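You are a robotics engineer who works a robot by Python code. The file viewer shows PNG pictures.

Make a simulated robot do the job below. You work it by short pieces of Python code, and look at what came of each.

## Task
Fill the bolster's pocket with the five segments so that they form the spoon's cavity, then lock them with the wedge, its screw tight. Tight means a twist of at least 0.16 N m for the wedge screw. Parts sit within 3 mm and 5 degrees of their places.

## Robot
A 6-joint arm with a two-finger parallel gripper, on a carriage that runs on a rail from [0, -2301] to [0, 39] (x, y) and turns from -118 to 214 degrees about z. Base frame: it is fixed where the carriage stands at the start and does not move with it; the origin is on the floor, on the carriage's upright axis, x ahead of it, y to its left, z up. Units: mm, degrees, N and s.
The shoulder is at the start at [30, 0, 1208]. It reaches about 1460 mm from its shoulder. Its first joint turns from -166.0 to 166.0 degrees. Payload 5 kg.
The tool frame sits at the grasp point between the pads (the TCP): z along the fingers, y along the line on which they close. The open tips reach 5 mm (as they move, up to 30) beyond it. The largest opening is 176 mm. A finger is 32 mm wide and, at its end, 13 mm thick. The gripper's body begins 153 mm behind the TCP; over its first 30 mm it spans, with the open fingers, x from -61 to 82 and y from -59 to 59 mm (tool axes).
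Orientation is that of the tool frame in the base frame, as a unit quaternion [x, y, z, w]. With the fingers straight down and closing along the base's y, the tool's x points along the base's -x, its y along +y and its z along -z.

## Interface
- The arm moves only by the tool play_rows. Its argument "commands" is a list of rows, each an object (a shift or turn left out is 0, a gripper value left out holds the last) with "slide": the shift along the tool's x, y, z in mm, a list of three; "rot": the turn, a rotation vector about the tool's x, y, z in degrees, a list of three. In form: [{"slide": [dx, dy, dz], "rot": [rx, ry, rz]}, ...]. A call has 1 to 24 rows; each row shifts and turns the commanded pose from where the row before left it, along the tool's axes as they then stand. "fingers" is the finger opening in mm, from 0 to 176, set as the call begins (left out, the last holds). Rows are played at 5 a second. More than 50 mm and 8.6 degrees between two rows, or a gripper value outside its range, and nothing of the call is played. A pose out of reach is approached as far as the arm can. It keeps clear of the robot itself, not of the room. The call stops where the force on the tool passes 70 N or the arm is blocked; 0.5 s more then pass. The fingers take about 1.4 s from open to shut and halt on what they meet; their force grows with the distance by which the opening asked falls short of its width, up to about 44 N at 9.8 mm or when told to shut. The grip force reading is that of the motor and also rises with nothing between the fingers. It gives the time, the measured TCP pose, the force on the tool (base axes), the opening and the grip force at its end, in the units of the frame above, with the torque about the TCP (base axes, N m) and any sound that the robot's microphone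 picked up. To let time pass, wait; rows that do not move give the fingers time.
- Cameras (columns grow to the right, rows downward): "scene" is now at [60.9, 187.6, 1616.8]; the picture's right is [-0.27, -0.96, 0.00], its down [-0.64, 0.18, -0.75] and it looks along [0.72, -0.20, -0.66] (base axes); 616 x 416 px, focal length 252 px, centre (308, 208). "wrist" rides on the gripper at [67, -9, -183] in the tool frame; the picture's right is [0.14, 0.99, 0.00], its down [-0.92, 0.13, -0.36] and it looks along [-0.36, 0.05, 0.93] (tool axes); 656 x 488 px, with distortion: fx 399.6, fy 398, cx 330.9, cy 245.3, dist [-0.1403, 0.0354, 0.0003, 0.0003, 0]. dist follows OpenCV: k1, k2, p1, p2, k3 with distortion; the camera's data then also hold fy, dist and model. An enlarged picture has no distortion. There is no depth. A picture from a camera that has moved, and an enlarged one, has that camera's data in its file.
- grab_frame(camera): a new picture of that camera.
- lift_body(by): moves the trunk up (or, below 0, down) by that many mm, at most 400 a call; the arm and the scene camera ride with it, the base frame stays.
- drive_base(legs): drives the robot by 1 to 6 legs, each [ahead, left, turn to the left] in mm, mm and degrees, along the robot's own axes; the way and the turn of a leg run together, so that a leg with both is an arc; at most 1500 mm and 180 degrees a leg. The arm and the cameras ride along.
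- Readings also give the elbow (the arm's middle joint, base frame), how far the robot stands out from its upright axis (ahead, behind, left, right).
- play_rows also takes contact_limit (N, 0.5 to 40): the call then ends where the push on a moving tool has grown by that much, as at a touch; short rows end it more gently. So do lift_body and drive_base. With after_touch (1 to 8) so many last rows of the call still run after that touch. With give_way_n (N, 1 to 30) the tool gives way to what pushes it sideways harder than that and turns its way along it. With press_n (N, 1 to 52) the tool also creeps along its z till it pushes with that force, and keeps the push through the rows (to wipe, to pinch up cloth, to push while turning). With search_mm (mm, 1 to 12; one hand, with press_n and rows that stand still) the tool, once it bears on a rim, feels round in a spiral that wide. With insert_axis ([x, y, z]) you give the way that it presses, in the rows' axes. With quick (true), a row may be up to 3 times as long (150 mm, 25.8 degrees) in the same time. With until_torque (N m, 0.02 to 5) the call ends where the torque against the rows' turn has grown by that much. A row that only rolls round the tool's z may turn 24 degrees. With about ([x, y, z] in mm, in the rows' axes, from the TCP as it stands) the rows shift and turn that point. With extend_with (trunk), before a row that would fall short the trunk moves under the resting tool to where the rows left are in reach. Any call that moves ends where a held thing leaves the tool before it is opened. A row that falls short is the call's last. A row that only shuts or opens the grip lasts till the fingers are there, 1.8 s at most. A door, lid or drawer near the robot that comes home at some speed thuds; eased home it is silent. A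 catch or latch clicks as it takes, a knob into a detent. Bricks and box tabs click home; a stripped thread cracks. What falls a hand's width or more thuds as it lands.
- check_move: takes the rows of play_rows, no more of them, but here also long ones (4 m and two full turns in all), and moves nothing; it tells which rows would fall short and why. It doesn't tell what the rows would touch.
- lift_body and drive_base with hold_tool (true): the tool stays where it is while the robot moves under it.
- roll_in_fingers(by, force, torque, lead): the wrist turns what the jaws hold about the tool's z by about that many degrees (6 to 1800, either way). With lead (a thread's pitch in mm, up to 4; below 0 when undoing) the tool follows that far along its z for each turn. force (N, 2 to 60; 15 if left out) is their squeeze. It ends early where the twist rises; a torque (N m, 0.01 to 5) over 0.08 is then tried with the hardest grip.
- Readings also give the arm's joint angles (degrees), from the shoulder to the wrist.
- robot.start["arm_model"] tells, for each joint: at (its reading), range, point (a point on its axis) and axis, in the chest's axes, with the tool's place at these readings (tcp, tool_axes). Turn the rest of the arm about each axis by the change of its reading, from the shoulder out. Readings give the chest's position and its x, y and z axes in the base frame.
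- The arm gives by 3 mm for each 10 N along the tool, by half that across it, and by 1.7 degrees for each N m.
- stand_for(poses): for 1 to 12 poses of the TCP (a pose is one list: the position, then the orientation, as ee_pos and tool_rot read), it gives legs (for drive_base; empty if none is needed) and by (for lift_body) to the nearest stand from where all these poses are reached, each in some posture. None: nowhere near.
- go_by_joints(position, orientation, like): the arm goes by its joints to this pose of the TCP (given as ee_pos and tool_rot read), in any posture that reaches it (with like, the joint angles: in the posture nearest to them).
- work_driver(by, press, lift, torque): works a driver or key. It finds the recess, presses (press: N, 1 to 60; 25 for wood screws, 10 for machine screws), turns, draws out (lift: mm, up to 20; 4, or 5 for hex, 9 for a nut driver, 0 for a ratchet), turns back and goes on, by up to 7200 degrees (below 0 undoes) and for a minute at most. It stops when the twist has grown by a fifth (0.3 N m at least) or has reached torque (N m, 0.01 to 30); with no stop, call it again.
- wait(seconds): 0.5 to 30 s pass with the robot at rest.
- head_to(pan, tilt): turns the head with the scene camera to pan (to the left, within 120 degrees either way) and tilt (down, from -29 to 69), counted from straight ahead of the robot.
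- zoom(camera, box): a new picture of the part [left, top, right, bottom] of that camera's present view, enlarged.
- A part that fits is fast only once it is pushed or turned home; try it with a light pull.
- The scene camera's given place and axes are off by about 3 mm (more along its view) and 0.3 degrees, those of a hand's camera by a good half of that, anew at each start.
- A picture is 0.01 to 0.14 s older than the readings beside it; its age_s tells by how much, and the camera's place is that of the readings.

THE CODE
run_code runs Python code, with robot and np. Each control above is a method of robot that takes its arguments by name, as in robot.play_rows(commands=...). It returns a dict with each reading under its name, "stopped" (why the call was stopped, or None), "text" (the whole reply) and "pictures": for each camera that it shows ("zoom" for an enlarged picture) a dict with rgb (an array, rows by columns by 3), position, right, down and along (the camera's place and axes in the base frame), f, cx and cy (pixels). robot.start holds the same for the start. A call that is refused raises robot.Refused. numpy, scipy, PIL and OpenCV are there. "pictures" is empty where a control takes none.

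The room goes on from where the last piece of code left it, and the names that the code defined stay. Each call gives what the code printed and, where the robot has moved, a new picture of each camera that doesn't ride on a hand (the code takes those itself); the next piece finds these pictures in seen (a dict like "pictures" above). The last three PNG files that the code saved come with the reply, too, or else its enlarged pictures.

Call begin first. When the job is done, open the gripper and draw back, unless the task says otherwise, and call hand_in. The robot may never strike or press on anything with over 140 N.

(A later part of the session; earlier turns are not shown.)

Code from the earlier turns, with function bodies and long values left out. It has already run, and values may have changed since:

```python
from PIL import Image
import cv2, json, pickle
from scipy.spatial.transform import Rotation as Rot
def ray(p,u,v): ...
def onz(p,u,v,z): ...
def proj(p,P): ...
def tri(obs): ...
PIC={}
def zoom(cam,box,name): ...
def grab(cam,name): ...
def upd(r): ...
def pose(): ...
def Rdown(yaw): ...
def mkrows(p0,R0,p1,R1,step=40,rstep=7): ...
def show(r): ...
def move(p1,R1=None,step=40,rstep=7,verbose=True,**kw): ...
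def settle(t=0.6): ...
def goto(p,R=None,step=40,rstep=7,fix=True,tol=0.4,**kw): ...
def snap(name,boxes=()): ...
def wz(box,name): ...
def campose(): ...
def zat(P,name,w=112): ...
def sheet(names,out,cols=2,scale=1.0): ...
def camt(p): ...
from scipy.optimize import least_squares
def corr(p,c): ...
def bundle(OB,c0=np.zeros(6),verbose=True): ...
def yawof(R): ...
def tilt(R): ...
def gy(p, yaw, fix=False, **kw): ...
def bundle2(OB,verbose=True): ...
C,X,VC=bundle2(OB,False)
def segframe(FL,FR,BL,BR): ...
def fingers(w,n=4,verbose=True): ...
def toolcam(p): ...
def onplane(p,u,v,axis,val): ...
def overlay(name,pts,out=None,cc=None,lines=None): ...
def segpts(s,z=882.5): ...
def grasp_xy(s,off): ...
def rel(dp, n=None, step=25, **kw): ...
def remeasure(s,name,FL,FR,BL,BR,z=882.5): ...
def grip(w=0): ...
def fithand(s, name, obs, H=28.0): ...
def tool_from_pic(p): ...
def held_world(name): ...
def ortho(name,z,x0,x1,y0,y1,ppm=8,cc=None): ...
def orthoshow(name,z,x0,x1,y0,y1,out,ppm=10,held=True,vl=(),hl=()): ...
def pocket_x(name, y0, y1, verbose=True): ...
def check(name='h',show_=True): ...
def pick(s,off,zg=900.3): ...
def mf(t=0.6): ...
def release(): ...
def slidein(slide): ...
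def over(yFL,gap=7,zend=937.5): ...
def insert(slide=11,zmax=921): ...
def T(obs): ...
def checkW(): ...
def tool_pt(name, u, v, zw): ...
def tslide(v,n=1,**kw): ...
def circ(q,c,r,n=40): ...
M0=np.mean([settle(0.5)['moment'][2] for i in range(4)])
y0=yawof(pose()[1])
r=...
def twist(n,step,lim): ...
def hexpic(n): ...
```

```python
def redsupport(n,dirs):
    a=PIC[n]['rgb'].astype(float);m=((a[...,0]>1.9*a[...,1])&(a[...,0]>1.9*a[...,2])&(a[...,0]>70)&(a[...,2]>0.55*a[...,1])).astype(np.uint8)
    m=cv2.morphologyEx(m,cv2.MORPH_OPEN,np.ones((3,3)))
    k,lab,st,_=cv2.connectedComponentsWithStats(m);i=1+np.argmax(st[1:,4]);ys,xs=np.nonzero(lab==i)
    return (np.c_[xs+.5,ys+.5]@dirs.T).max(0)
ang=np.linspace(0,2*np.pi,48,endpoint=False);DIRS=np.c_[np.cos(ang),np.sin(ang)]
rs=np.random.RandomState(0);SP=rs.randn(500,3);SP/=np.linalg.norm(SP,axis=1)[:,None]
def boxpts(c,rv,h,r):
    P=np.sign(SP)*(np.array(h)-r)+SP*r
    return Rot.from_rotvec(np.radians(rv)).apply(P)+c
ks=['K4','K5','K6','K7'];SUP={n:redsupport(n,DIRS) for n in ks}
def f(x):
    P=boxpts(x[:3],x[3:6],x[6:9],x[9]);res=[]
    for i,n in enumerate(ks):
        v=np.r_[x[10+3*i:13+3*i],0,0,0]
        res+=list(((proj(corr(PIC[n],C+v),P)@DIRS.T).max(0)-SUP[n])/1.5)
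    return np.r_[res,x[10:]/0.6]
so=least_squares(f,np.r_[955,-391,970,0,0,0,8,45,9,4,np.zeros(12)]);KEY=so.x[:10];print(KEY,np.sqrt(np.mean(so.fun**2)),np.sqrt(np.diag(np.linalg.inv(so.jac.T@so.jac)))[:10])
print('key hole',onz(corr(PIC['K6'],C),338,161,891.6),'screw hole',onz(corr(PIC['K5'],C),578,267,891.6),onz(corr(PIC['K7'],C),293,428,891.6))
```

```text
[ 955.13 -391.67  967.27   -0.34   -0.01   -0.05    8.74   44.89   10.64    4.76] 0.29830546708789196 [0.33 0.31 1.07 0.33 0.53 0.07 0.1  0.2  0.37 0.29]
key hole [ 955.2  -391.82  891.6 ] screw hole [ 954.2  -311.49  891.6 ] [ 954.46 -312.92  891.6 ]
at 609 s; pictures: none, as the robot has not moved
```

```python
fingers(36,4)
gy([955.1,-391.7,1020],90,step=8);settle(1)
def keyfit(n,prior=None):
    # handle pose in the tool frame from one picture; hidden parts only shrink the outline
    S=redsupport(n,DIRS);q=toolcam(PIC[n])
    def f(x):
        P=boxpts(x[:3],x[3:6],[KEY[7],KEY[6],KEY[8]],KEY[9])
        return np.r_[((proj(q,P)@DIRS.T).max(0)-S)/1.5,x[3:5]/0.5]
    so=least_squares(f,np.r_[0,0,50 if prior is None else prior,0,0,0],loss='soft_l1');print('handle in tool',so.x,np.sqrt(np.mean(so.fun**2)));return so.x
wz([170,90,490,328],'K8');kx=keyfit('K8');print(tilt(tool_from_pic(PIC['K8'])[1]))
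```

```text
t 610.9 pos [958.3, -370.1, 1052.4] rot [0.709, -0.706, 0.0, -0.003] F [-0.3, -0.5, 0.7] M [0.02, -0.01, 0.01] open 36.3 grip 0.0 stop None
t 613.2 pos [952.7, -392.6, 1021.2] rot [-0.707, 0.707, 0.0, 0.001] F [-0.3, 0.3, -0.3] M [0.01, -0.03, 0.0] open 36.3 grip 0.1 stop None
handle in tool [-1.64 -0.82 53.83  0.01 -0.02 -0.11] 0.1975193358908057
[ 0.08 -0.04]
at 614 s; pictures: scene, K8.png
```

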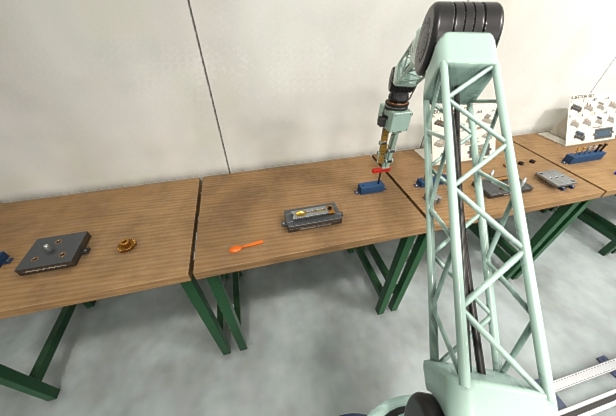

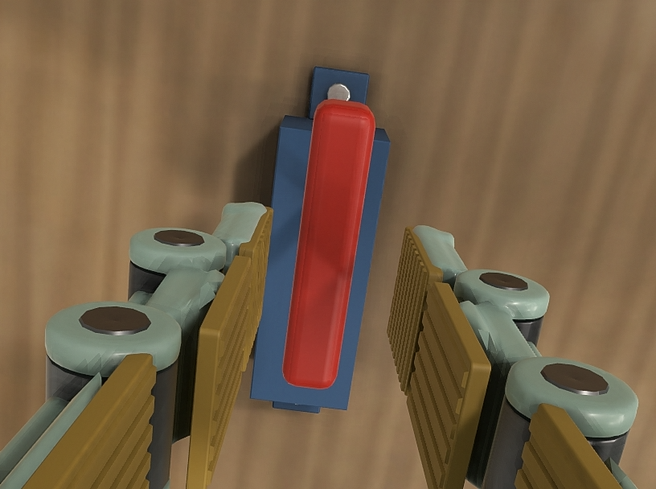

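```python
tslide([kx[0]-0.05,kx[1]-0.55,0]);settle()
tslide([0,0,kx[2]-10],n=16,contact_limit=4);settle(1)
wz([150,90,510,358],'K9');kx=keyfit('K9',10)
```

```text
t 614.6 pos [955.4, -390.5, 1019.9] rot [-0.707, 0.707, 0.0, 0.0] F [0.1, 0.9, 0.0] M [-0.01, 0.02, 0.02] open 36.3 grip 0.0 stop None
t 618.8 pos [955.6, -390.2, 978.9] rot [-0.707, 0.707, 0.0, 0.001] F [-0.6, 0.3, -0.6] M [-0.01, -0.01, -0.03] open 36.3 grip 0.1 stop None
handle in tool [ 0.36  1.3  10.9  -0.05 -0.03 -0.08] 0.19981522059093318
at 620 s; pictures: scene, K9.png
```

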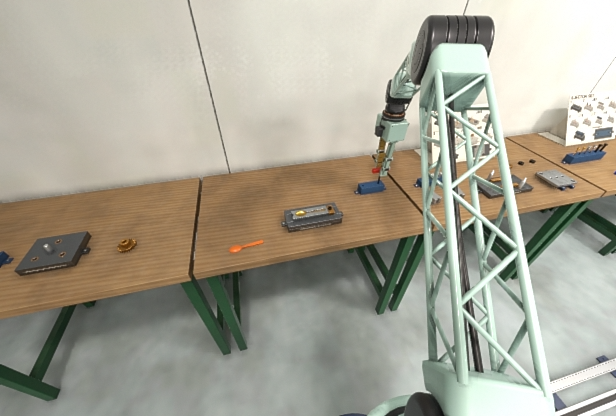

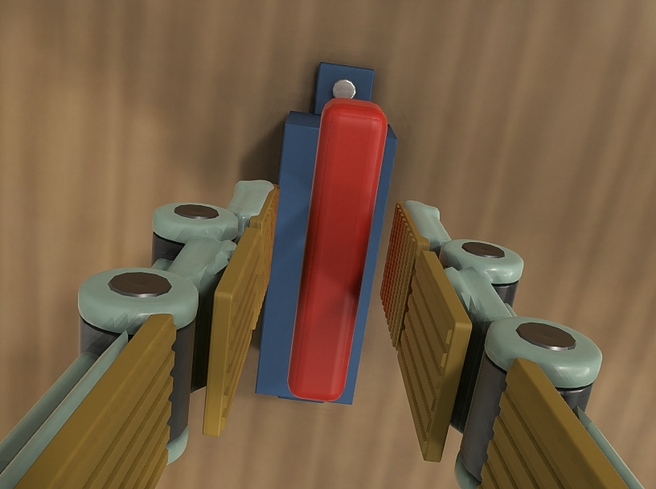

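```python
tslide([0.3,0.7,0]);settle()
fingers(23,3);grip(0);mf();KEYPOSE=pose()
wz([150,90,510,358],'K10');kx=keyfit('K10',10)
r=tslide([0,0,-55],n=22,contact_limit=8);mf()
wz([200,100,460,293],'K11')
sc=grab('scene','sc');u,v=proj(sc,[955,-391,940])[0];zoom('scene',[u-40,v-35,u+40,v+19],'a1')
sheet(['K10','K11'],'s')
```

```text
t 620.5 pos [954.7, -391.0, 977.1] rot [-0.707, 0.707, 0.0, 0.001] F [0.0, -0.6, -0.9] M [0.0, -0.03, 0.01] open 36.3 grip 0.0 stop None
t 622.0 pos [954.8, -390.8, 977.0] rot [-0.707, 0.707, 0.0, 0.001] F [0.4, -0.4, -0.3] M [0.01, 0.0, -0.03] open 22.8 grip 0.2 stop None
t 623.8 pos [954.8, -390.8, 976.9] rot [-0.707, 0.707, 0.0, 0.001] F [0.2, 0.0, -0.4] M [0.02, -0.01, 0.0] open 18.2 grip 43.6 stop None
  z [954.8, -390.8, 976.9] meanF [0.53, -0.31, -0.45]
handle in tool [ 5.2   1.45 55.09  0.31 43.98  0.33] 12.621626130423484
t 629.2 pos [953.4, -392.6, 1032.4] rot [-0.707, 0.707, 0.0, 0.0] F [0.4, -0.2, -1.6] M [0.0, -0.03, 0.01] open 18.2 grip 43.1 stop None
  z [953.5, -392.7, 1032.4] meanF [0.17, -0.05, -1.01]
at 630 s; pictures: scene, sc.png, a1.png, s.png
```

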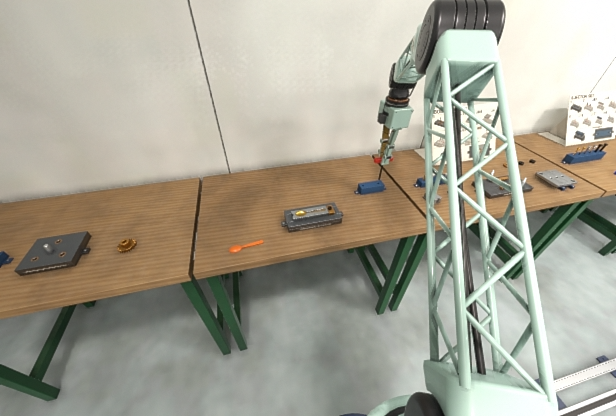

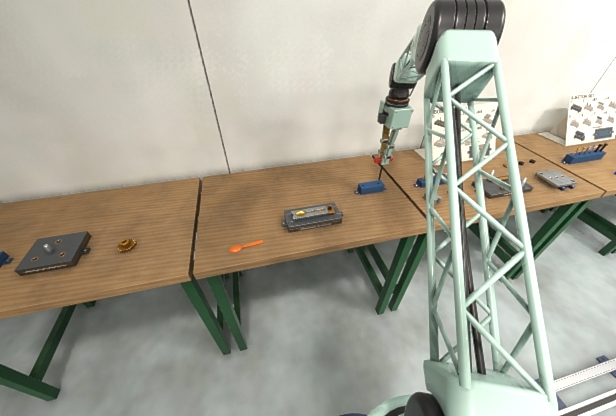

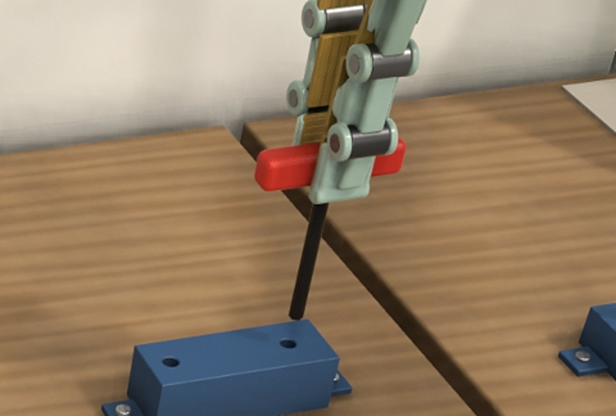

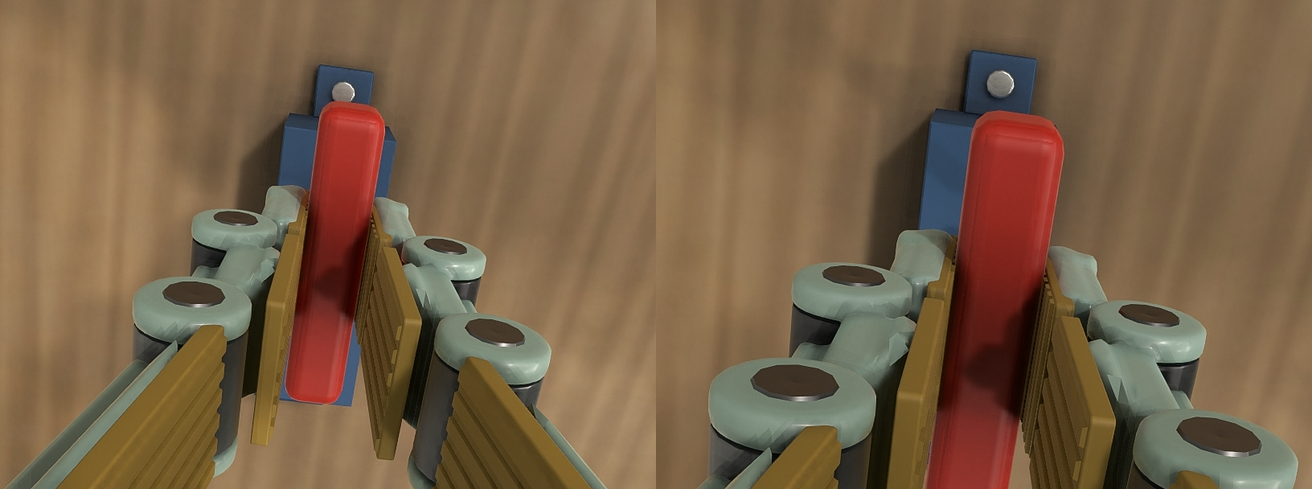

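```python
sc=corr(PIC['a1'],np.zeros(6));o,dd=ray(sc,296,316);o2,d2=ray(sc,288,344)
Ph=o2+d2*(891.6-o2[2])/d2[2];Pt=o+dd*(Ph[0]-o[0])/dd[0];print(Ph,Pt)
t,R=tool_from_pic(PIC['K11']);print(t,pose()[0]);TIP=(t[2]+pose()[0][2])/2-Pt[2];print('tip at tool z',TIP)
rel([0,0,20])
gy([825.2,-100.9,1062],90,step=20);settle(1.5)
move([825.2,-100.9,908.4+TIP+14],Rdown(90),step=3,contact_limit=4);settle(1)
wz([220,90,460,269],'K12')
sc=grab('scene','sc');u,v=proj(sc,[825,-101,915])[0];zoom('scene',[u-26,v-20,u+26,v+15],'a1')
```

```text
[ 945.17 -382.29  891.6 ] [ 945.17 -383.44  912.9 ]
[ 956.12 -391.33 1032.11] [ 953.5 -392.7 1032.4]
tip at tool z 119.35115699819596
t 630.4 pos [954.8, -390.4, 1053.1] rot [-0.707, 0.707, 0.0, 0.0] F [0.7, -0.1, -1.3] M [-0.02, 0.02, 0.0] open 17.6 grip 42.8 stop None
t 634.6 pos [826.3, -100.7, 1062.7] rot [-0.707, 0.708, 0.0, 0.002] F [0.2, -0.2, -0.6] M [0.02, -0.02, -0.04] open 17.6 grip 43.3 stop None
t 638.0 pos [824.9, -100.8, 1040.2] rot [-0.707, 0.708, -0.001, 0.001] F [-0.1, 0.9, -1.4] M [0.0, 0.01, -0.02] open 17.6 grip 43.7 stop None
at 639 s; pictures: scene, K12.png, sc.png, a1.png
```

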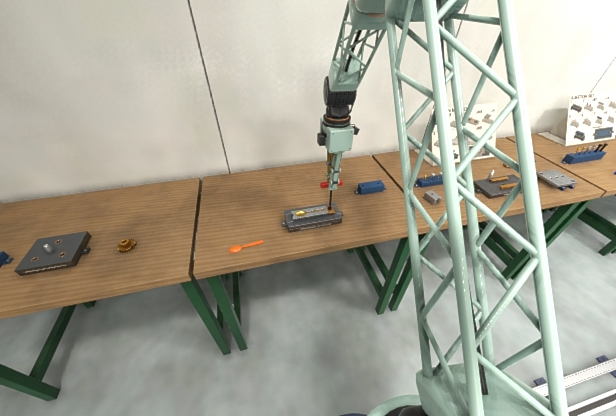

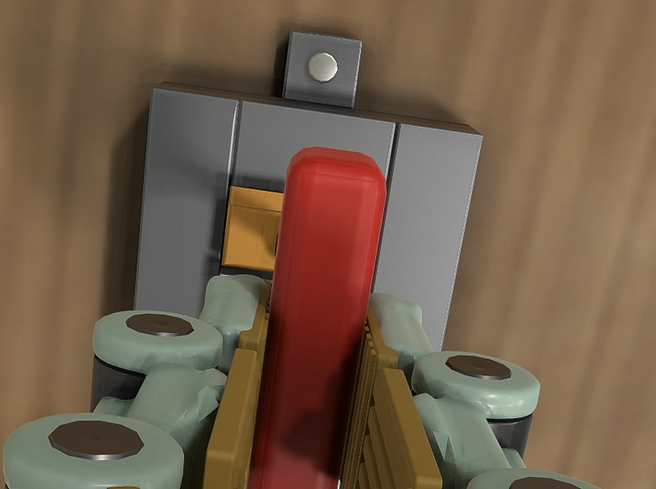

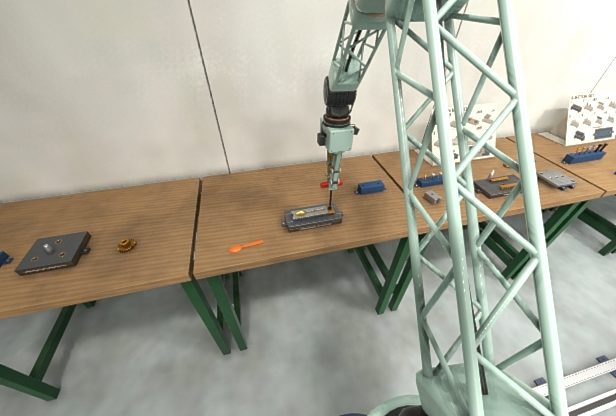

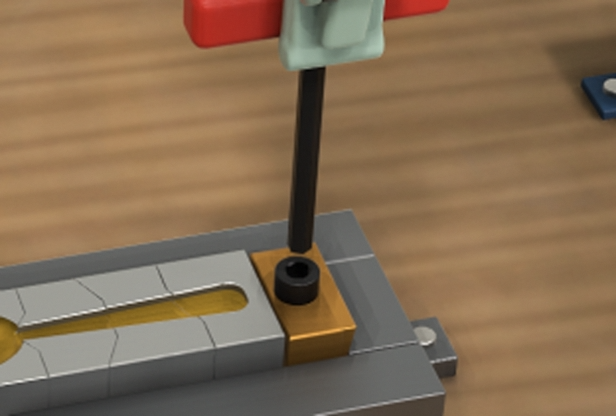

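```python
a,_=tool_pt('K12',152,88,887.3);b,_=tool_pt('K12',484,135,887.3);w,_=tool_pt('K12',230,185,898.2)
print(a,b,np.linalg.norm(a-b),w)
h1=(a+b)/2+[-39.2,0,0];h2=w+[-14.55,23.8,0];print(h1,h2,tilt(tool_from_pic(PIC['K12'])[1]))
hh=(h1+h2)/2
tslide([hh[0]-0.05,hh[1]-0.55,0]);settle()
tslide([0,0,h2[2]-10-TIP-5],n=5,contact_limit=4);settle(1)
wz([220,90,460,269],'K13')
u,v=proj(seen['scene'],[825,-101,915])[0];zoom('scene',[u-26,v-20,u+26,v+15],'a1')
```

```text
[ 40.03 -52.14 153.3 ] [ 40.43  51.43 153.14] 103.57293100647976 [ 15.91 -24.61 142.37]
[  1.03  -0.35 153.22] [  1.36  -0.81 142.37] [0.09 0.02]
t 639.5 pos [823.7, -103.0, 1041.1] rot [-0.707, 0.708, 0.001, 0.001] F [0.3, 0.0, -1.2] M [0.05, 0.01, 0.02] open 17.6 grip 43.2 stop None
t 641.5 pos [826.0, -101.8, 1033.5] rot [-0.706, 0.708, -0.002, -0.003] F [-0.5, 0.1, -1.4] M [0.0, -0.03, 0.0] open 17.6 grip 43.2 stop None
at 642 s; pictures: scene, K13.png, a1.png
```

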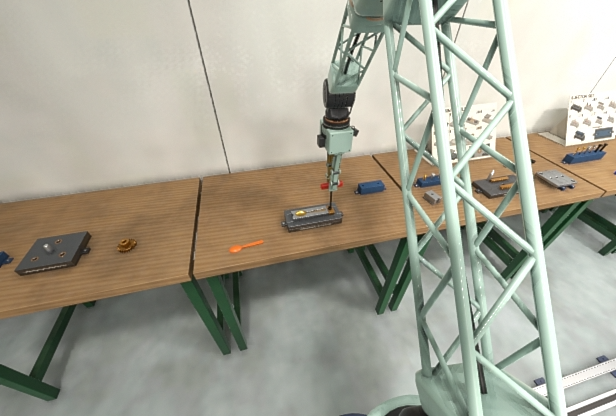

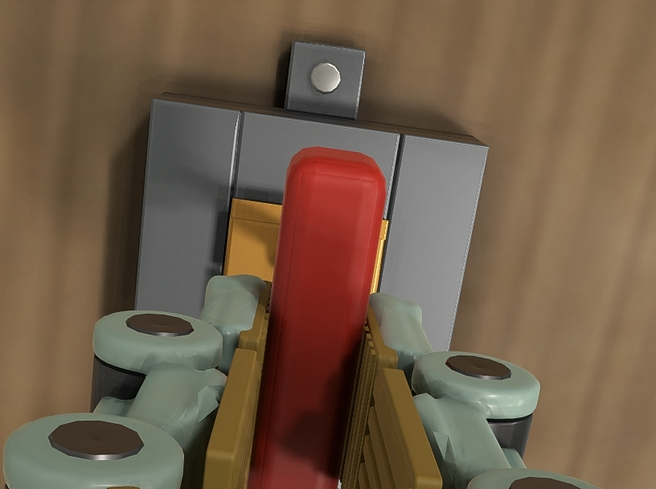

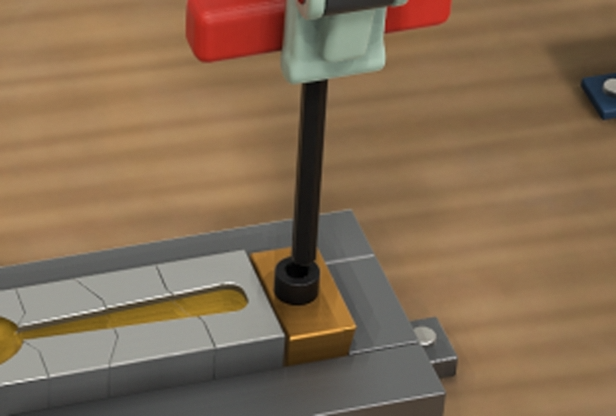

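```python
def screw_in_tool(n,A,B):
    a,_=tool_pt(n,*A,887.3);b,_=tool_pt(n,*B,887.3);h=(a+b)/2+[-39.2,0,0];print('screw in tool',h,'tilt',tilt(tool_from_pic(PIC[n])[1]));return h
h1=screw_in_tool('K13',(153,99),(488,147))
a,_=tool_pt('K13',231,198,898.2);b,_=tool_pt('K13',389,221,898.2);h2=(a+b)/2+[-14.55,0,0];print(h2)
hh=(h1+h2)/2
tslide([hh[0]-0.05-0.4,hh[1]-0.55,0]);settle(1)
wz([220,90,460,269],'K14')
zoom('scene',[u-26,v-20,u+26,v+15],'a1')
```

```text
screw in tool [ -1.58   0.71 145.46] tilt [-0.09 -0.37]
[ -1.31   0.57 134.4 ]
t 643.0 pos [824.6, -99.7, 1033.8] rot [-0.706, 0.708, -0.003, -0.002] F [0.9, 0.0, -1.2] M [0.01, 0.0, 0.0] open 17.6 grip 43.5 stop None
at 644 s; pictures: scene, K14.png, a1.png
```

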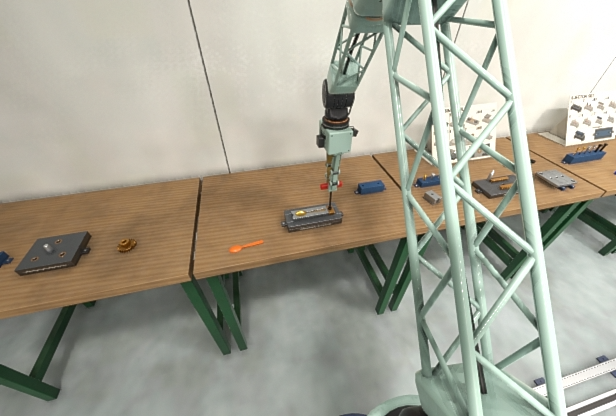

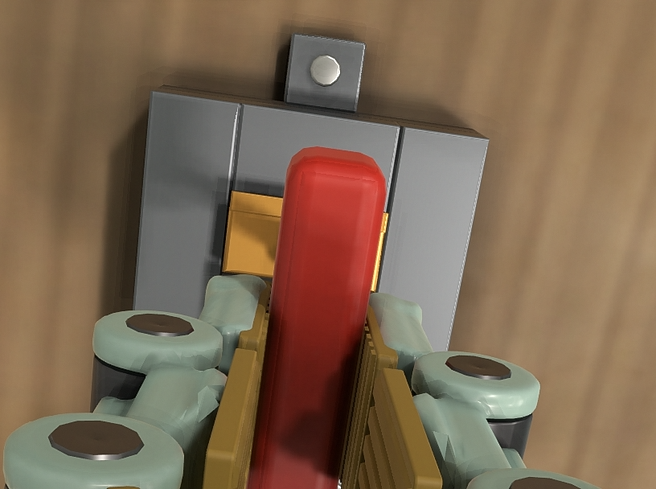

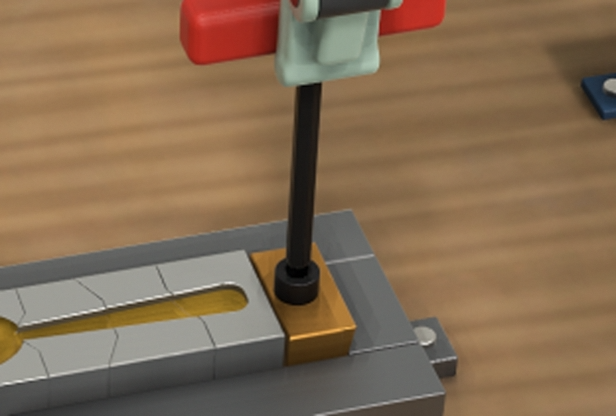

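```python
r=upd(robot.work_driver(by=360,press=10,lift=5,torque=0.5));print(r['text'])
settle();wz([220,90,460,269],'K15');zoom('scene',[u-26,v-20,u+26,v+15],'a1')
```

```text
time_s: 661.4
ee_pos: [823.5, -101.7, 1023.0]
tool_rot: [-0.577, 0.817, -0.007, 0.003]
ft_force: [0.5, -0.2, 0.4]
moment: [-0.11, -0.01, -0.02]
opening: 17.9
finger_force: 43.5
joint angles: [7.1, 39.8, 0.0, 98.7, -0.5, 40.7, -77.2]
elbow: [477.2, -55.3, 1676.7]
trunk travel left (down, up): [-175.0, 175.0]
robot x, y, heading: [-2.2, -1.2, 0.2]
stands out: [891.0, 247.0, 351.0, 2531.0]
chest position: [-0.8, -1.2, 1208.4]
chest axes: [[1.0, 0.0001, 0.0001], [-0.0001, 1.0, -0.0001], [-0.0001, 0.0001, 1.0]]
head pan, tilt: [-14.0, 41.7]
turned: 4.0
stopped: the twist has grown
at 662 s; pictures: scene, K15.png, a1.png
```

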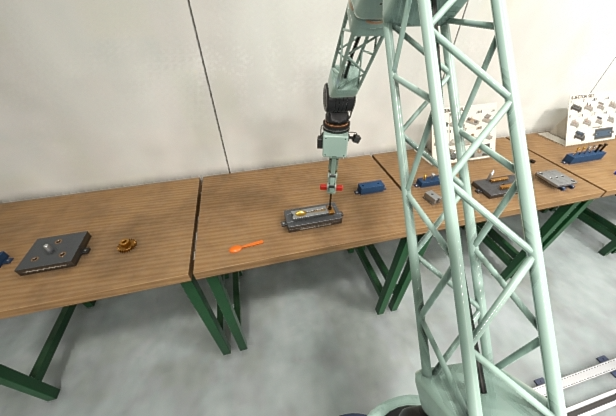

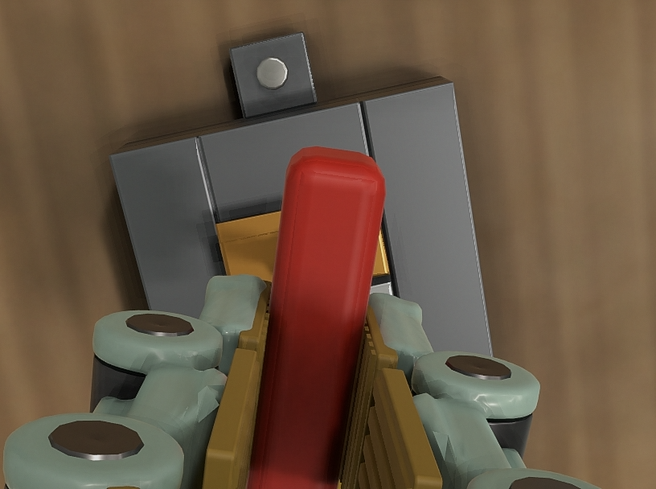

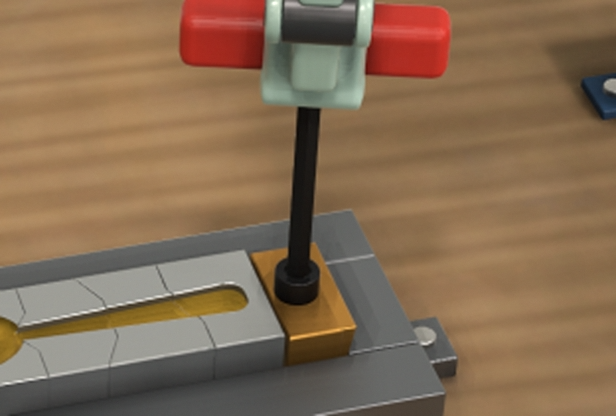

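```python
rel([0,0,-1.0]);mf()
twist(14,1.0,0.33)
```

```text
t 662.4 pos [823.6, -102.1, 1023.0] rot [-0.576, 0.817, -0.004, 0.005] F [0.7, -0.3, 2.4] M [-0.02, -0.02, 0.01] open 17.9 grip 43.9 stop None
  z [823.6, -102.1, 1023.0] meanF [-0.43, 0.07, 2.65]
0 yaw -1.1 Mz -0.003 end 0.01 [0.1, -0.05, 2.83] -76.5 None []
1 yaw -2.0 Mz 0.007 end 0.04 [-0.04, 0.07, 2.62] -75.4 None []
2 yaw -2.8 Mz 0.021 end 0.05 [-0.19, -0.05, 2.72] -74.6 None []
3 yaw -3.8 Mz 0.191 end 0.25 [0.39, -0.46, 2.53] -73.8 None []
4 yaw -4.2 Mz 0.251 end 0.23 [0.94, -1.3, 2.48] -73.4 None []
5 yaw -5.2 Mz 0.444 end 0.48 [1.49, -1.74, 0.1] -72.8 None []
at 676 s; pictures: scene
```

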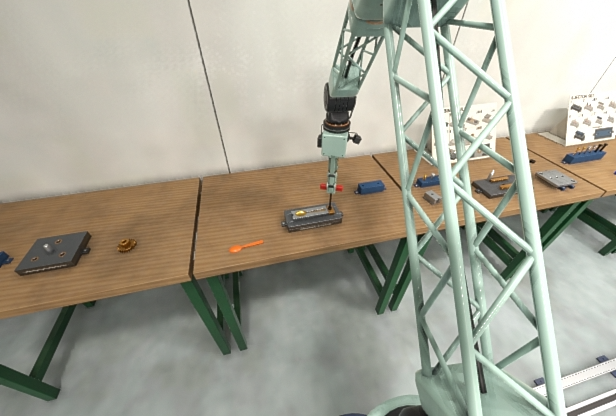

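```python
print([settle(1)['moment'][2] for i in range(5)])
for i in range(4):
    upd(robot.play_rows(commands=[{'rot':[0,0,-1.0]},{'rot':[0,0,0]}]));M=np.mean([settle(0.5)['moment'][2] for j in range(2)]);print('back',i,M)
    if M<0.05:break
r=tslide([0,0,-14],n=12,contact_limit=8);mf()
if not r['stopped']: rel([0,0,25]);settle()
zoom('scene',[u-26,v-20,u+26,v+15],'a1');wz([150,90,510,358],'K16')
```

```text
[0.43, 0.43, 0.45, 0.43, 0.44]
back 0 0.30500000000000005
back 1 0.135
back 2 0.035
t 687.7 pos [824.6, -101.2, 1023.2] rot [-0.555, 0.832, -0.003, 0.003] F [0.0, 0.3, -2.2] M [0.0, -0.02, 0.05] open 17.9 grip 43.7 stop stopped in row 5: the force on the tool changed by as much as was asked; the commanded pose now lies on the row's line, as far along as the tool got
  z [824.5, -101.2, 1023.2] meanF [-0.11, 0.2, -1.96]
at 688 s; pictures: scene, a1.png, K16.png
```

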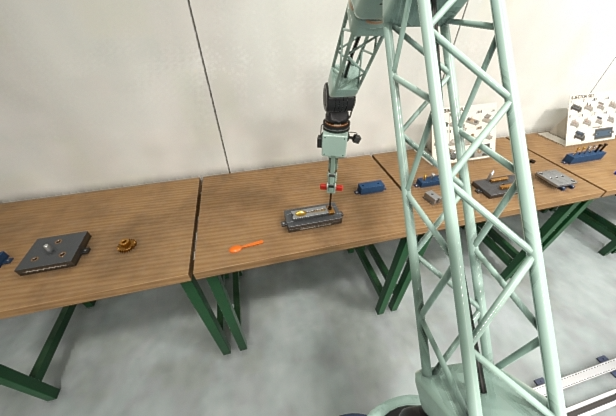

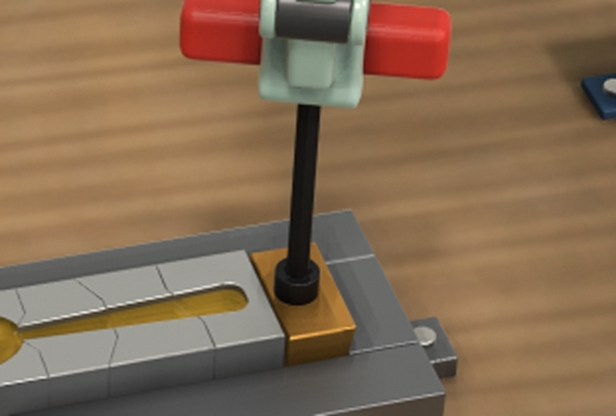

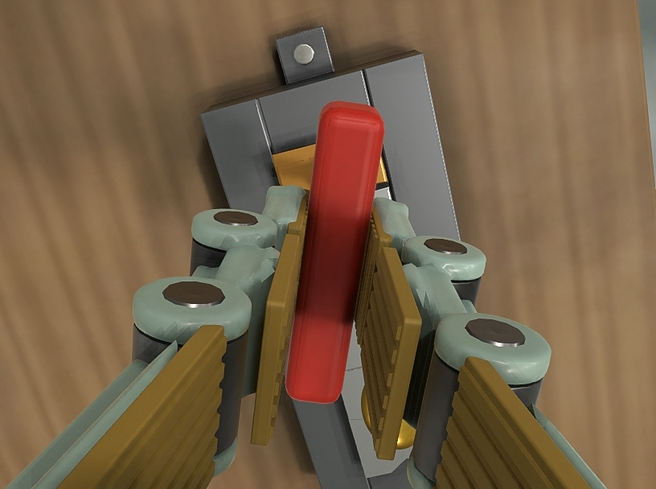

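```python
upd(robot.play_rows(commands=[{'rot':[0,0,-1.5]},{'rot':[0,0,0]}]));print([settle(0.5)['moment'] for j in range(2)]);mf()
r=tslide([0,0,-14],n=12,contact_limit=10);mf()
if not r['stopped']: rel([0,0,25]);settle()
zoom('scene',[u-26,v-20,u+26,v+15],'a1');wz([150,90,510,358],'K16')
```

```text
[[0.02, 0.04, -0.03], [0.01, 0.02, -0.03]]
  z [824.5, -101.2, 1023.1] meanF [0.01, -0.39, -0.28]
t 693.2 pos [825.5, -100.9, 1037.8] rot [-0.566, 0.825, -0.003, 0.003] F [-0.3, 1.4, -0.8] M [0.0, -0.01, 0.01] open 17.9 grip 43.8 stop None
  z [825.3, -100.9, 1037.6] meanF [-0.2, -0.05, -1.0]
t 694.5 pos [825.1, -101.3, 1063.0] rot [-0.566, 0.825, -0.003, 0.003] F [0.2, 0.0, -1.7] M [0.0, 0.02, 0.0] open 17.9 grip 43.4 stop None
at 695 s; pictures: scene, a1.png, K16.png
```

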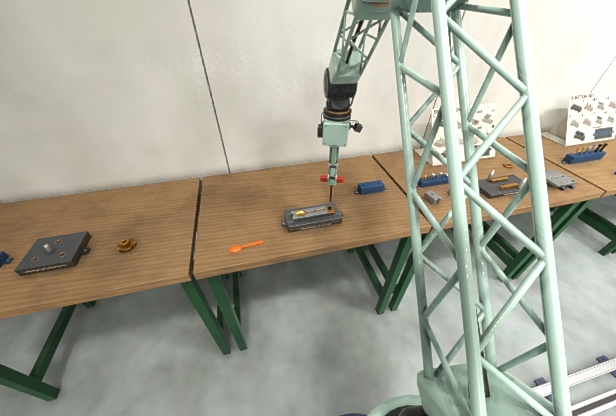

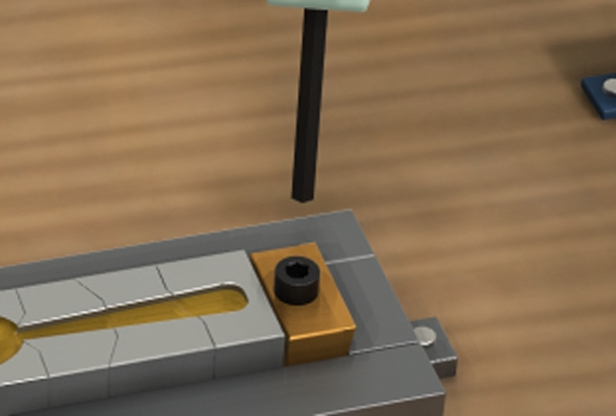

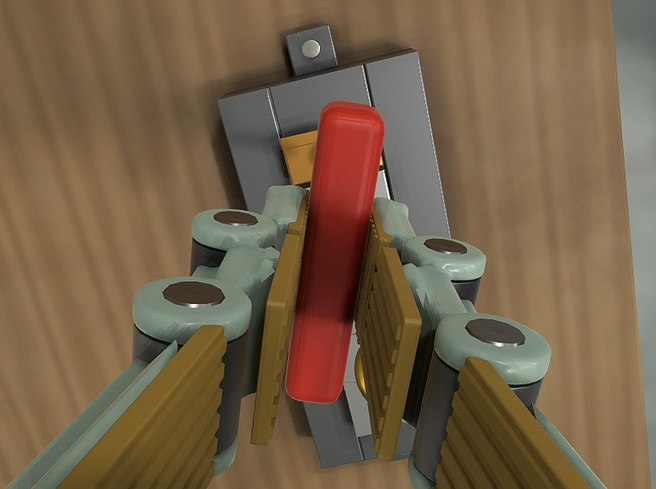

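```python
gy([955.1,-391.7,1060],90,step=20);settle(1.5)
move([955.1,-391.7,1020],Rdown(90),step=4,contact_limit=4);settle(1)
wz([200,100,460,293],'K17')
print('rivet at pick',tool_pt('K10',343,92,858)[0],tool_pt('K11',344,84,858)[0],'tilts',tilt(tool_from_pic(PIC['K10'])[1]),tilt(tool_from_pic(PIC['K11'])[1]),tilt(tool_from_pic(PIC['K17'])[1]))
u2,v2=proj(seen['scene'],[955,-391,905])[0];zoom('scene',[u2-26,v2-20,u2+26,v2+15],'a1')
```

```text
t 699.2 pos [952.5, -391.3, 1058.3] rot [-0.706, 0.708, 0.001, -0.001] F [0.6, 0.5, -1.8] M [-0.02, 0.0, 0.0] open 17.6 grip 43.3 stop None
t 703.1 pos [956.6, -391.0, 1021.7] rot [-0.707, 0.707, 0.0, 0.001] F [0.4, -0.6, -1.8] M [0.02, 0.03, 0.0] open 17.6 grip 43.6 stop None
rivet at pick [ 37.21   0.57 120.29] [ 36.63  -0.1  174.1 ] tilts [ 0.12 -0.02] [0.21 0.01] [ 0.02 -0.14]
at 704 s; pictures: scene, K17.png, a1.png
```

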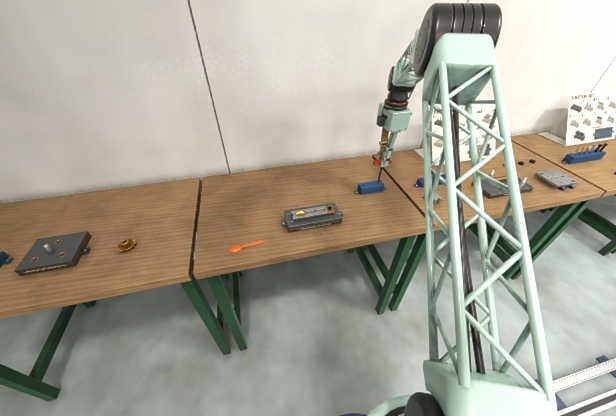

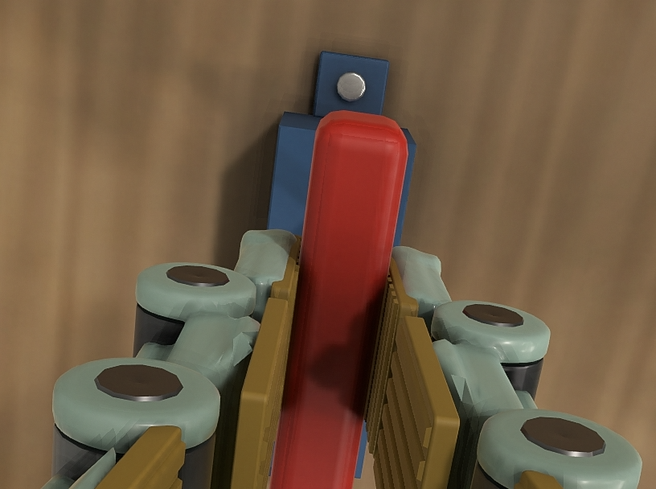

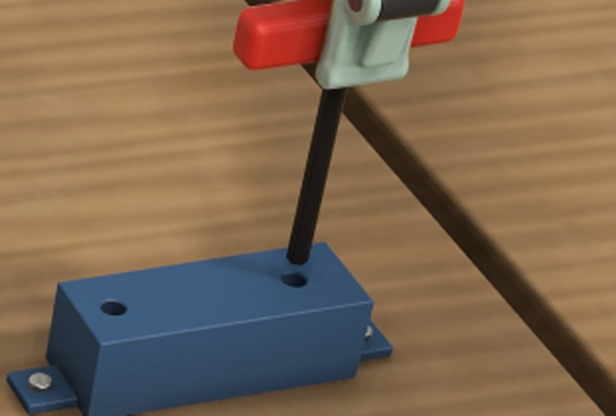

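```python
pt=tool_pt('K17',351,87,858)[0];print(pt)
tslide([pt[0]-37.2,pt[1]-0.57,0]);settle(1)
tslide([0,0,5],n=3,contact_limit=4);settle(1)
wz([200,100,460,293],'K18')
```

```text
[ 36.88   2.15 163.15]
t 704.7 pos [955.3, -393.0, 1021.2] rot [-0.707, 0.707, 0.0, 0.001] F [0.7, 0.3, -1.9] M [0.0, 0.01, -0.01] open 17.6 grip 43.6 stop None
t 706.7 pos [955.9, -391.7, 1016.6] rot [-0.707, 0.707, 0.0, 0.001] F [0.2, 0.6, -1.5] M [0.0, 0.01, 0.0] open 17.6 grip 43.5 stop None
at 708 s; pictures: scene, K18.png
```

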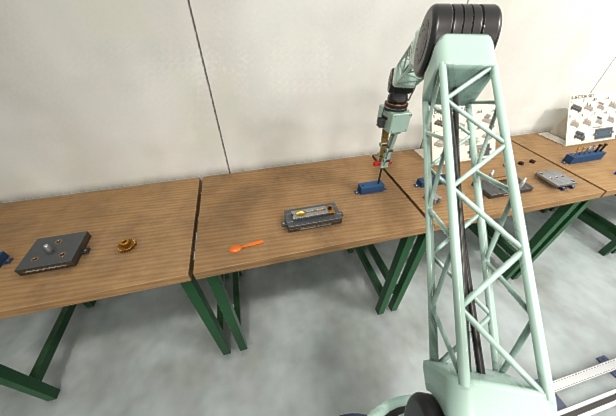

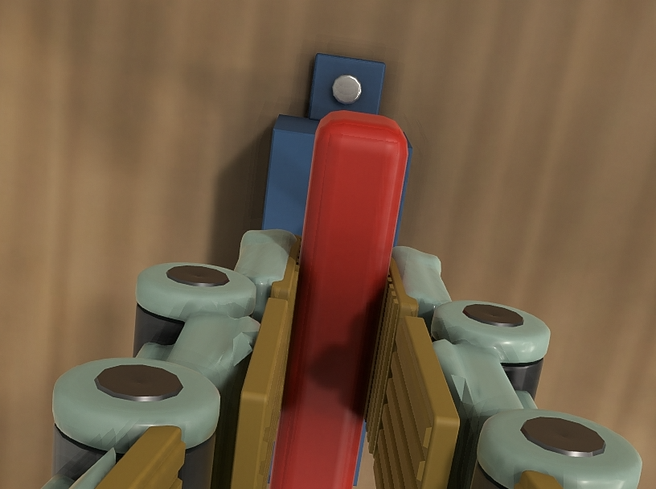

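```python
pt=tool_pt('K18',346,89,858)[0];print(pt)
if np.hypot(pt[0]-37.2,pt[1]-0.57)>0.5: tslide([pt[0]-37.2,pt[1]-0.57,0]);settle(1)
r=tslide([0,0,45],n=24,contact_limit=5);mf()
zoom('scene',[u2-26,v2-20,u2+26,v2+15],'a1')
```

```text
[ 36.43   0.39 158.04]
t 708.1 pos [955.2, -390.8, 1017.0] rot [0.708, -0.707, 0.0, -0.001] F [-0.4, 0.0, -1.5] M [-0.03, 0.01, -0.02] open 17.6 grip 43.7 stop None
t 713.5 pos [955.4, -389.0, 981.9] rot [-0.707, 0.708, -0.001, -0.002] F [-0.3, -2.0, -1.1] M [-0.16, 0.11, 0.02] open 18.0 grip 43.4 stop stopped in row 20: the force on the tool changed by as much as was asked; the commanded pose now lies on the row's line, as far along as the tool got
  z [955.3, -389.2, 981.5] meanF [-0.91, -1.62, -0.85]
at 714 s; pictures: scene, a1.png
```

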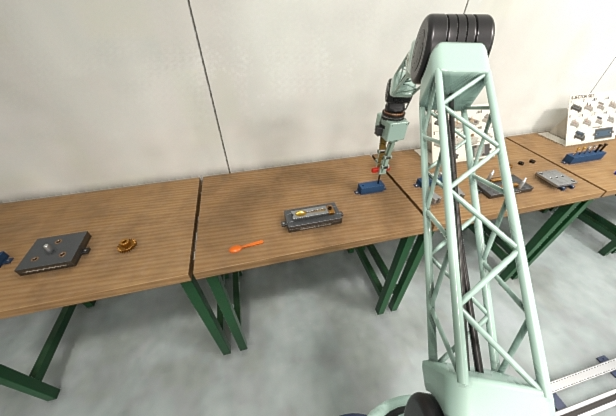

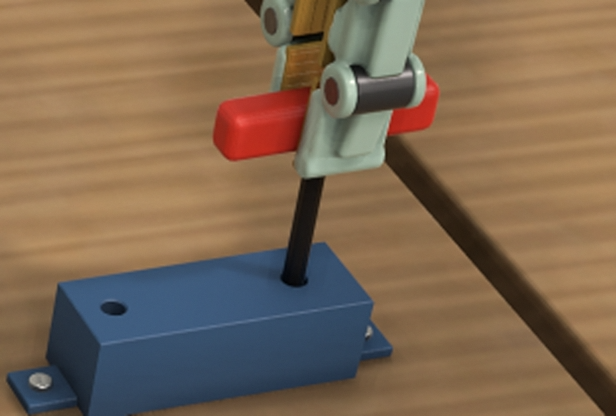

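```python
rel([-0.5,-1.3,0]);mf()
r=rel([0,0,-8],n=10,contact_limit=5);mf()
```

```text
t 714.5 pos [955.3, -389.3, 981.6] rot [-0.707, 0.708, -0.001, -0.001] F [-1.5, -1.2, -2.3] M [-0.1, 0.05, 0.03] open 18.0 grip 42.9 stop None
  z [954.9, -389.9, 982.6] meanF [-0.32, -0.63, -1.58]
t 717.5 pos [954.8, -389.8, 978.0] rot [-0.707, 0.707, -0.003, -0.001] F [-0.3, 0.2, -0.2] M [-0.07, 0.01, 0.02] open 17.8 grip 43.6 stop stopped in row 9: the force on the tool changed by as much as was asked; the commanded pose now lies on the row's line, as far along as the tool got
  z [954.7, -389.9, 978.0] meanF [0.04, 0.11, 0.04]
at 718 s; pictures: scene
```

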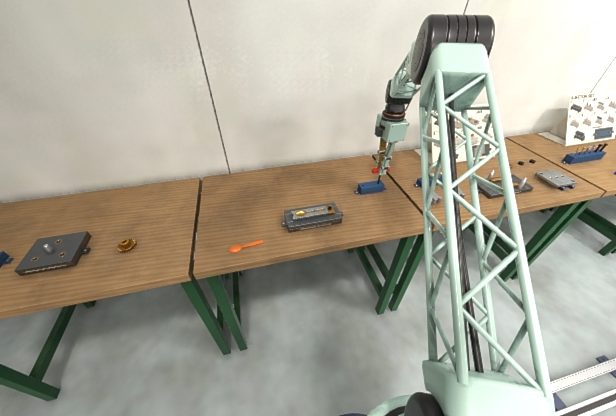

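```python
fingers(40,5);rel([0,0,30],step=6);rel([0,0,50]);settle()
zoom('scene',[345,155,405,200],'a1')
fingers(176,5)
gy([880,-30,1050],0,step=25);gy([890,-17,965],0,step=15);settle(1.5)
wz([130,0,530,298],'F1');zat([825,25,899],'F1a',160);zat([825,-75,899],'F1b',160)
gy([770,-17,965],0,step=15);settle(1.5)
zat([825,25,899],'F2a',150);zat([825,-75,899],'F2b',150)
sheet(['F1a','F1b','F2a','F2b'],'s')
im,xs,ys=ortho('F1',899.2,785,865,-130,75,6);Image.fromarray(np.rot90(im,-1).copy()).save('o1.png')
Image.open('a1.png').save('a2.png')
```

```text
t 719.4 pos [954.7, -390.0, 978.0] rot [-0.707, 0.707, -0.002, 0.0] F [-1.1, 0.2, 0.4] M [-0.01, -0.02, -0.01] open 39.2 grip 0.1 stop None
t 720.9 pos [954.2, -391.5, 1009.3] rot [-0.707, 0.707, -0.002, 0.0] F [-0.2, 0.4, -0.1] M [0.01, 0.02, 0.01] open 39.2 grip 0.2 stop None
t 721.8 pos [953.6, -392.8, 1059.6] rot [-0.707, 0.707, -0.003, 0.0] F [1.1, -0.7, -0.8] M [0.02, 0.05, -0.03] open 39.2 grip 0.1 stop None
t 724.7 pos [953.4, -392.7, 1059.3] rot [-0.707, 0.707, -0.002, 0.0] F [0.9, 0.4, 0.0] M [0.0, 0.01, 0.0] open 175.7 grip 0.0 stop None
t 728.7 pos [879.6, -28.3, 1050.4] rot [-0.003, 1.0, 0.0, 0.0] F [0.3, 0.3, 0.2] M [0.01, -0.02, 0.04] open 175.7 grip 0.1 stop None
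t 730.8 pos [890.6, -16.4, 963.5] rot [0.002, 1.0, 0.004, -0.001] F [-0.8, -0.3, -1.0] M [0.0, -0.01, 0.01] open 175.7 grip 0.1 stop None
t 734.9 pos [770.3, -13.8, 965.5] rot [0.001, 1.0, -0.001, 0.001] F [0.7, 0.1, -0.4] M [0.02, 0.0, 0.02] open 175.7 grip 0.1 stop None
at 736 s; pictures: scene, s.png, o1.png, a2.png
```

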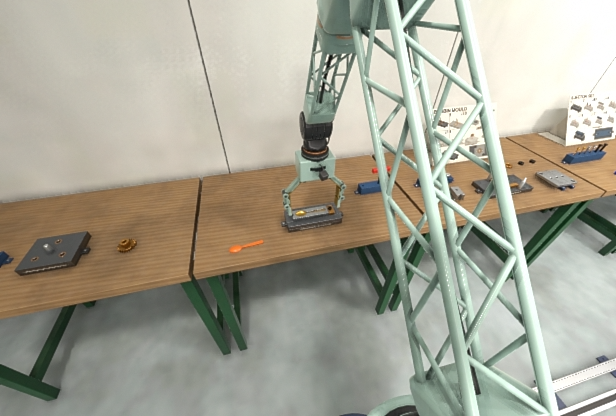

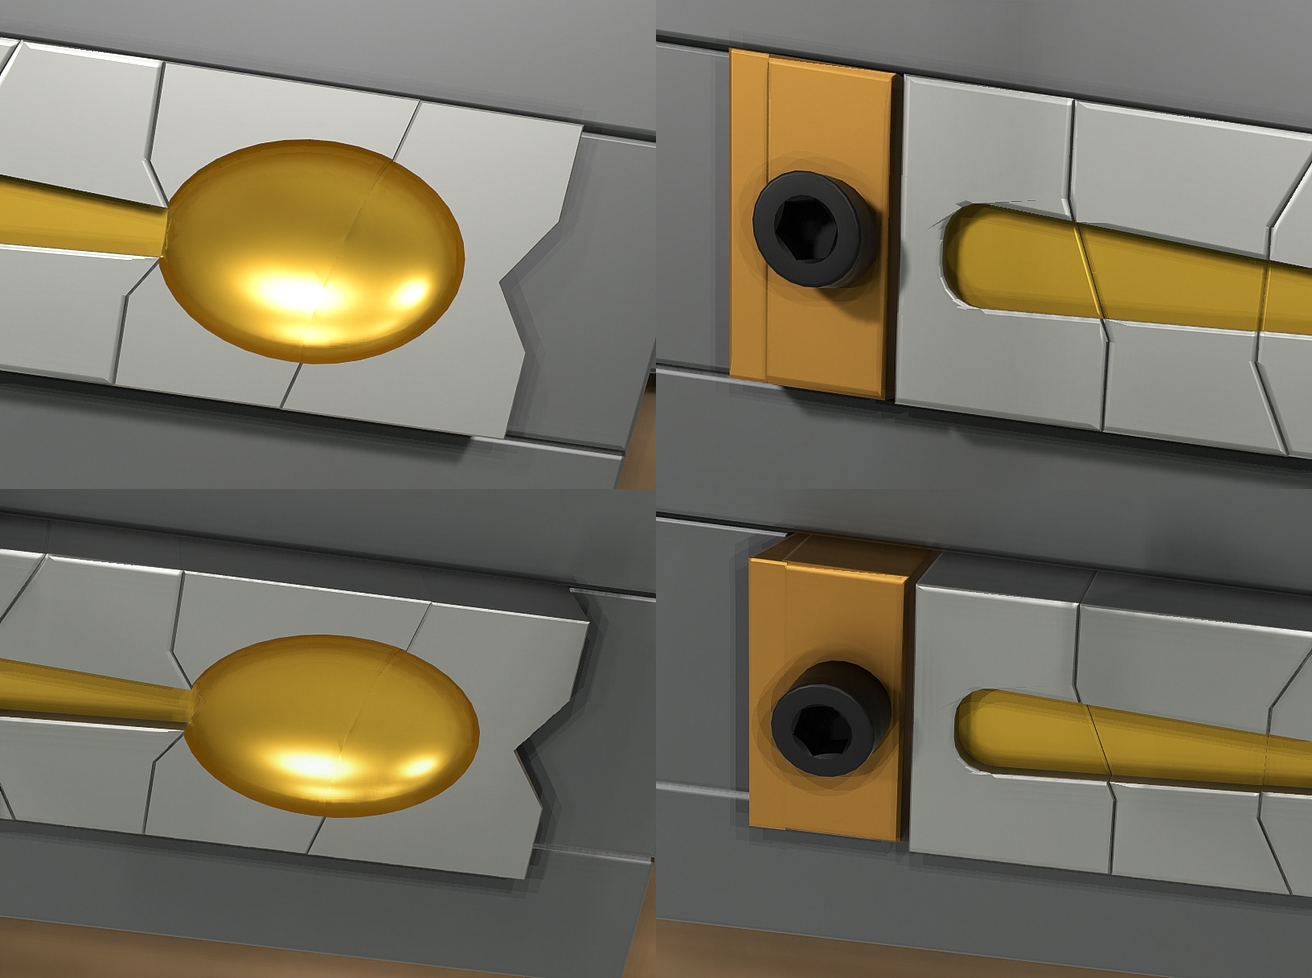

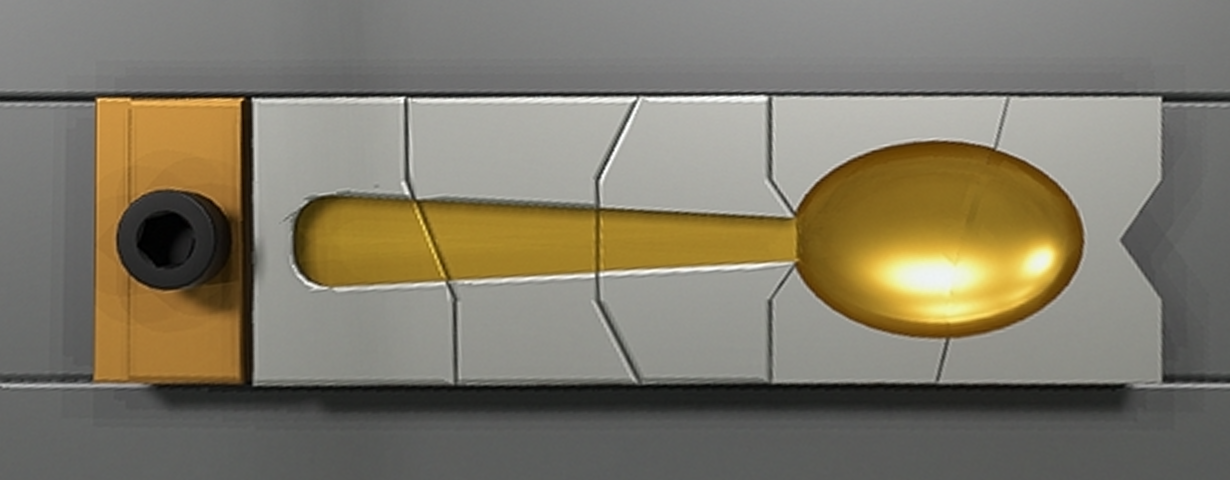

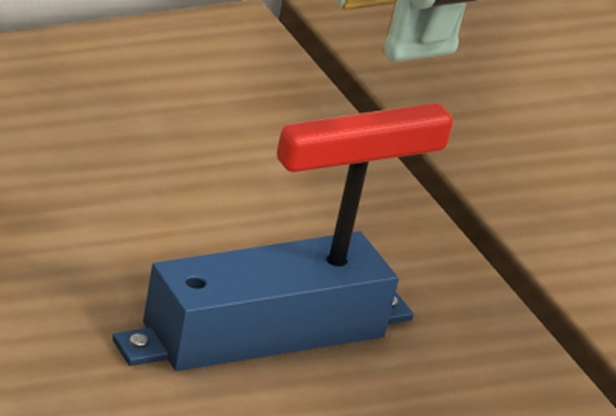

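```python
o={'F1b':[(148,228),(74,47),(239,73),(230,399),(74,375),(249,74),(239,403)],'F2b':[(169,241),(92,70),(252,86),(243,351),(93,337),(261,96),(253,362)]}
R_=[T([(n,*o[n][i]) for n in o]) for i in range(7)]
for x in R_:print(x)
print('head top above wedge',R_[0][0][2]-np.mean([x[0][2] for x in R_[1:5]]))
rel([0,0,110]);gy([600,-250,1122],0,step=30);settle()
zoom('scene',[215,150,405,275],'a1')
```

```text
(array([824.76, -99.87, 909.21]), array([0.24, 0.24]))
(array([ 801.18, -114.48,  900.07]), array([0.77, 0.77]))
(array([801.18, -90.15, 898.36]), array([0.56, 0.56]))
(array([848.76, -90.15, 898.64]), array([0.72, 0.72]))
(array([ 848.19, -114.46,  900.82]), array([0.68, 0.68]))
(array([801.42, -87.84, 901.63]), array([0.56, 0.56]))
(array([848.89, -87.77, 901.7 ]), array([0.58, 0.58]))
head top above wedge 9.73434867058802
t 737.9 pos [770.5, -15.1, 1075.5] rot [0.001, 1.0, -0.001, 0.002] F [-0.1, 0.3, -0.8] M [0.06, 0.07, -0.01] open 175.7 grip 0.1 stop None
t 740.8 pos [599.7, -248.4, 1123.4] rot [-0.002, 1.0, -0.002, -0.001] F [0.4, -0.2, 0.0] M [0.01, -0.01, -0.01] open 175.7 grip 0.1 stop None
at 741 s; pictures: scene, a1.png
```

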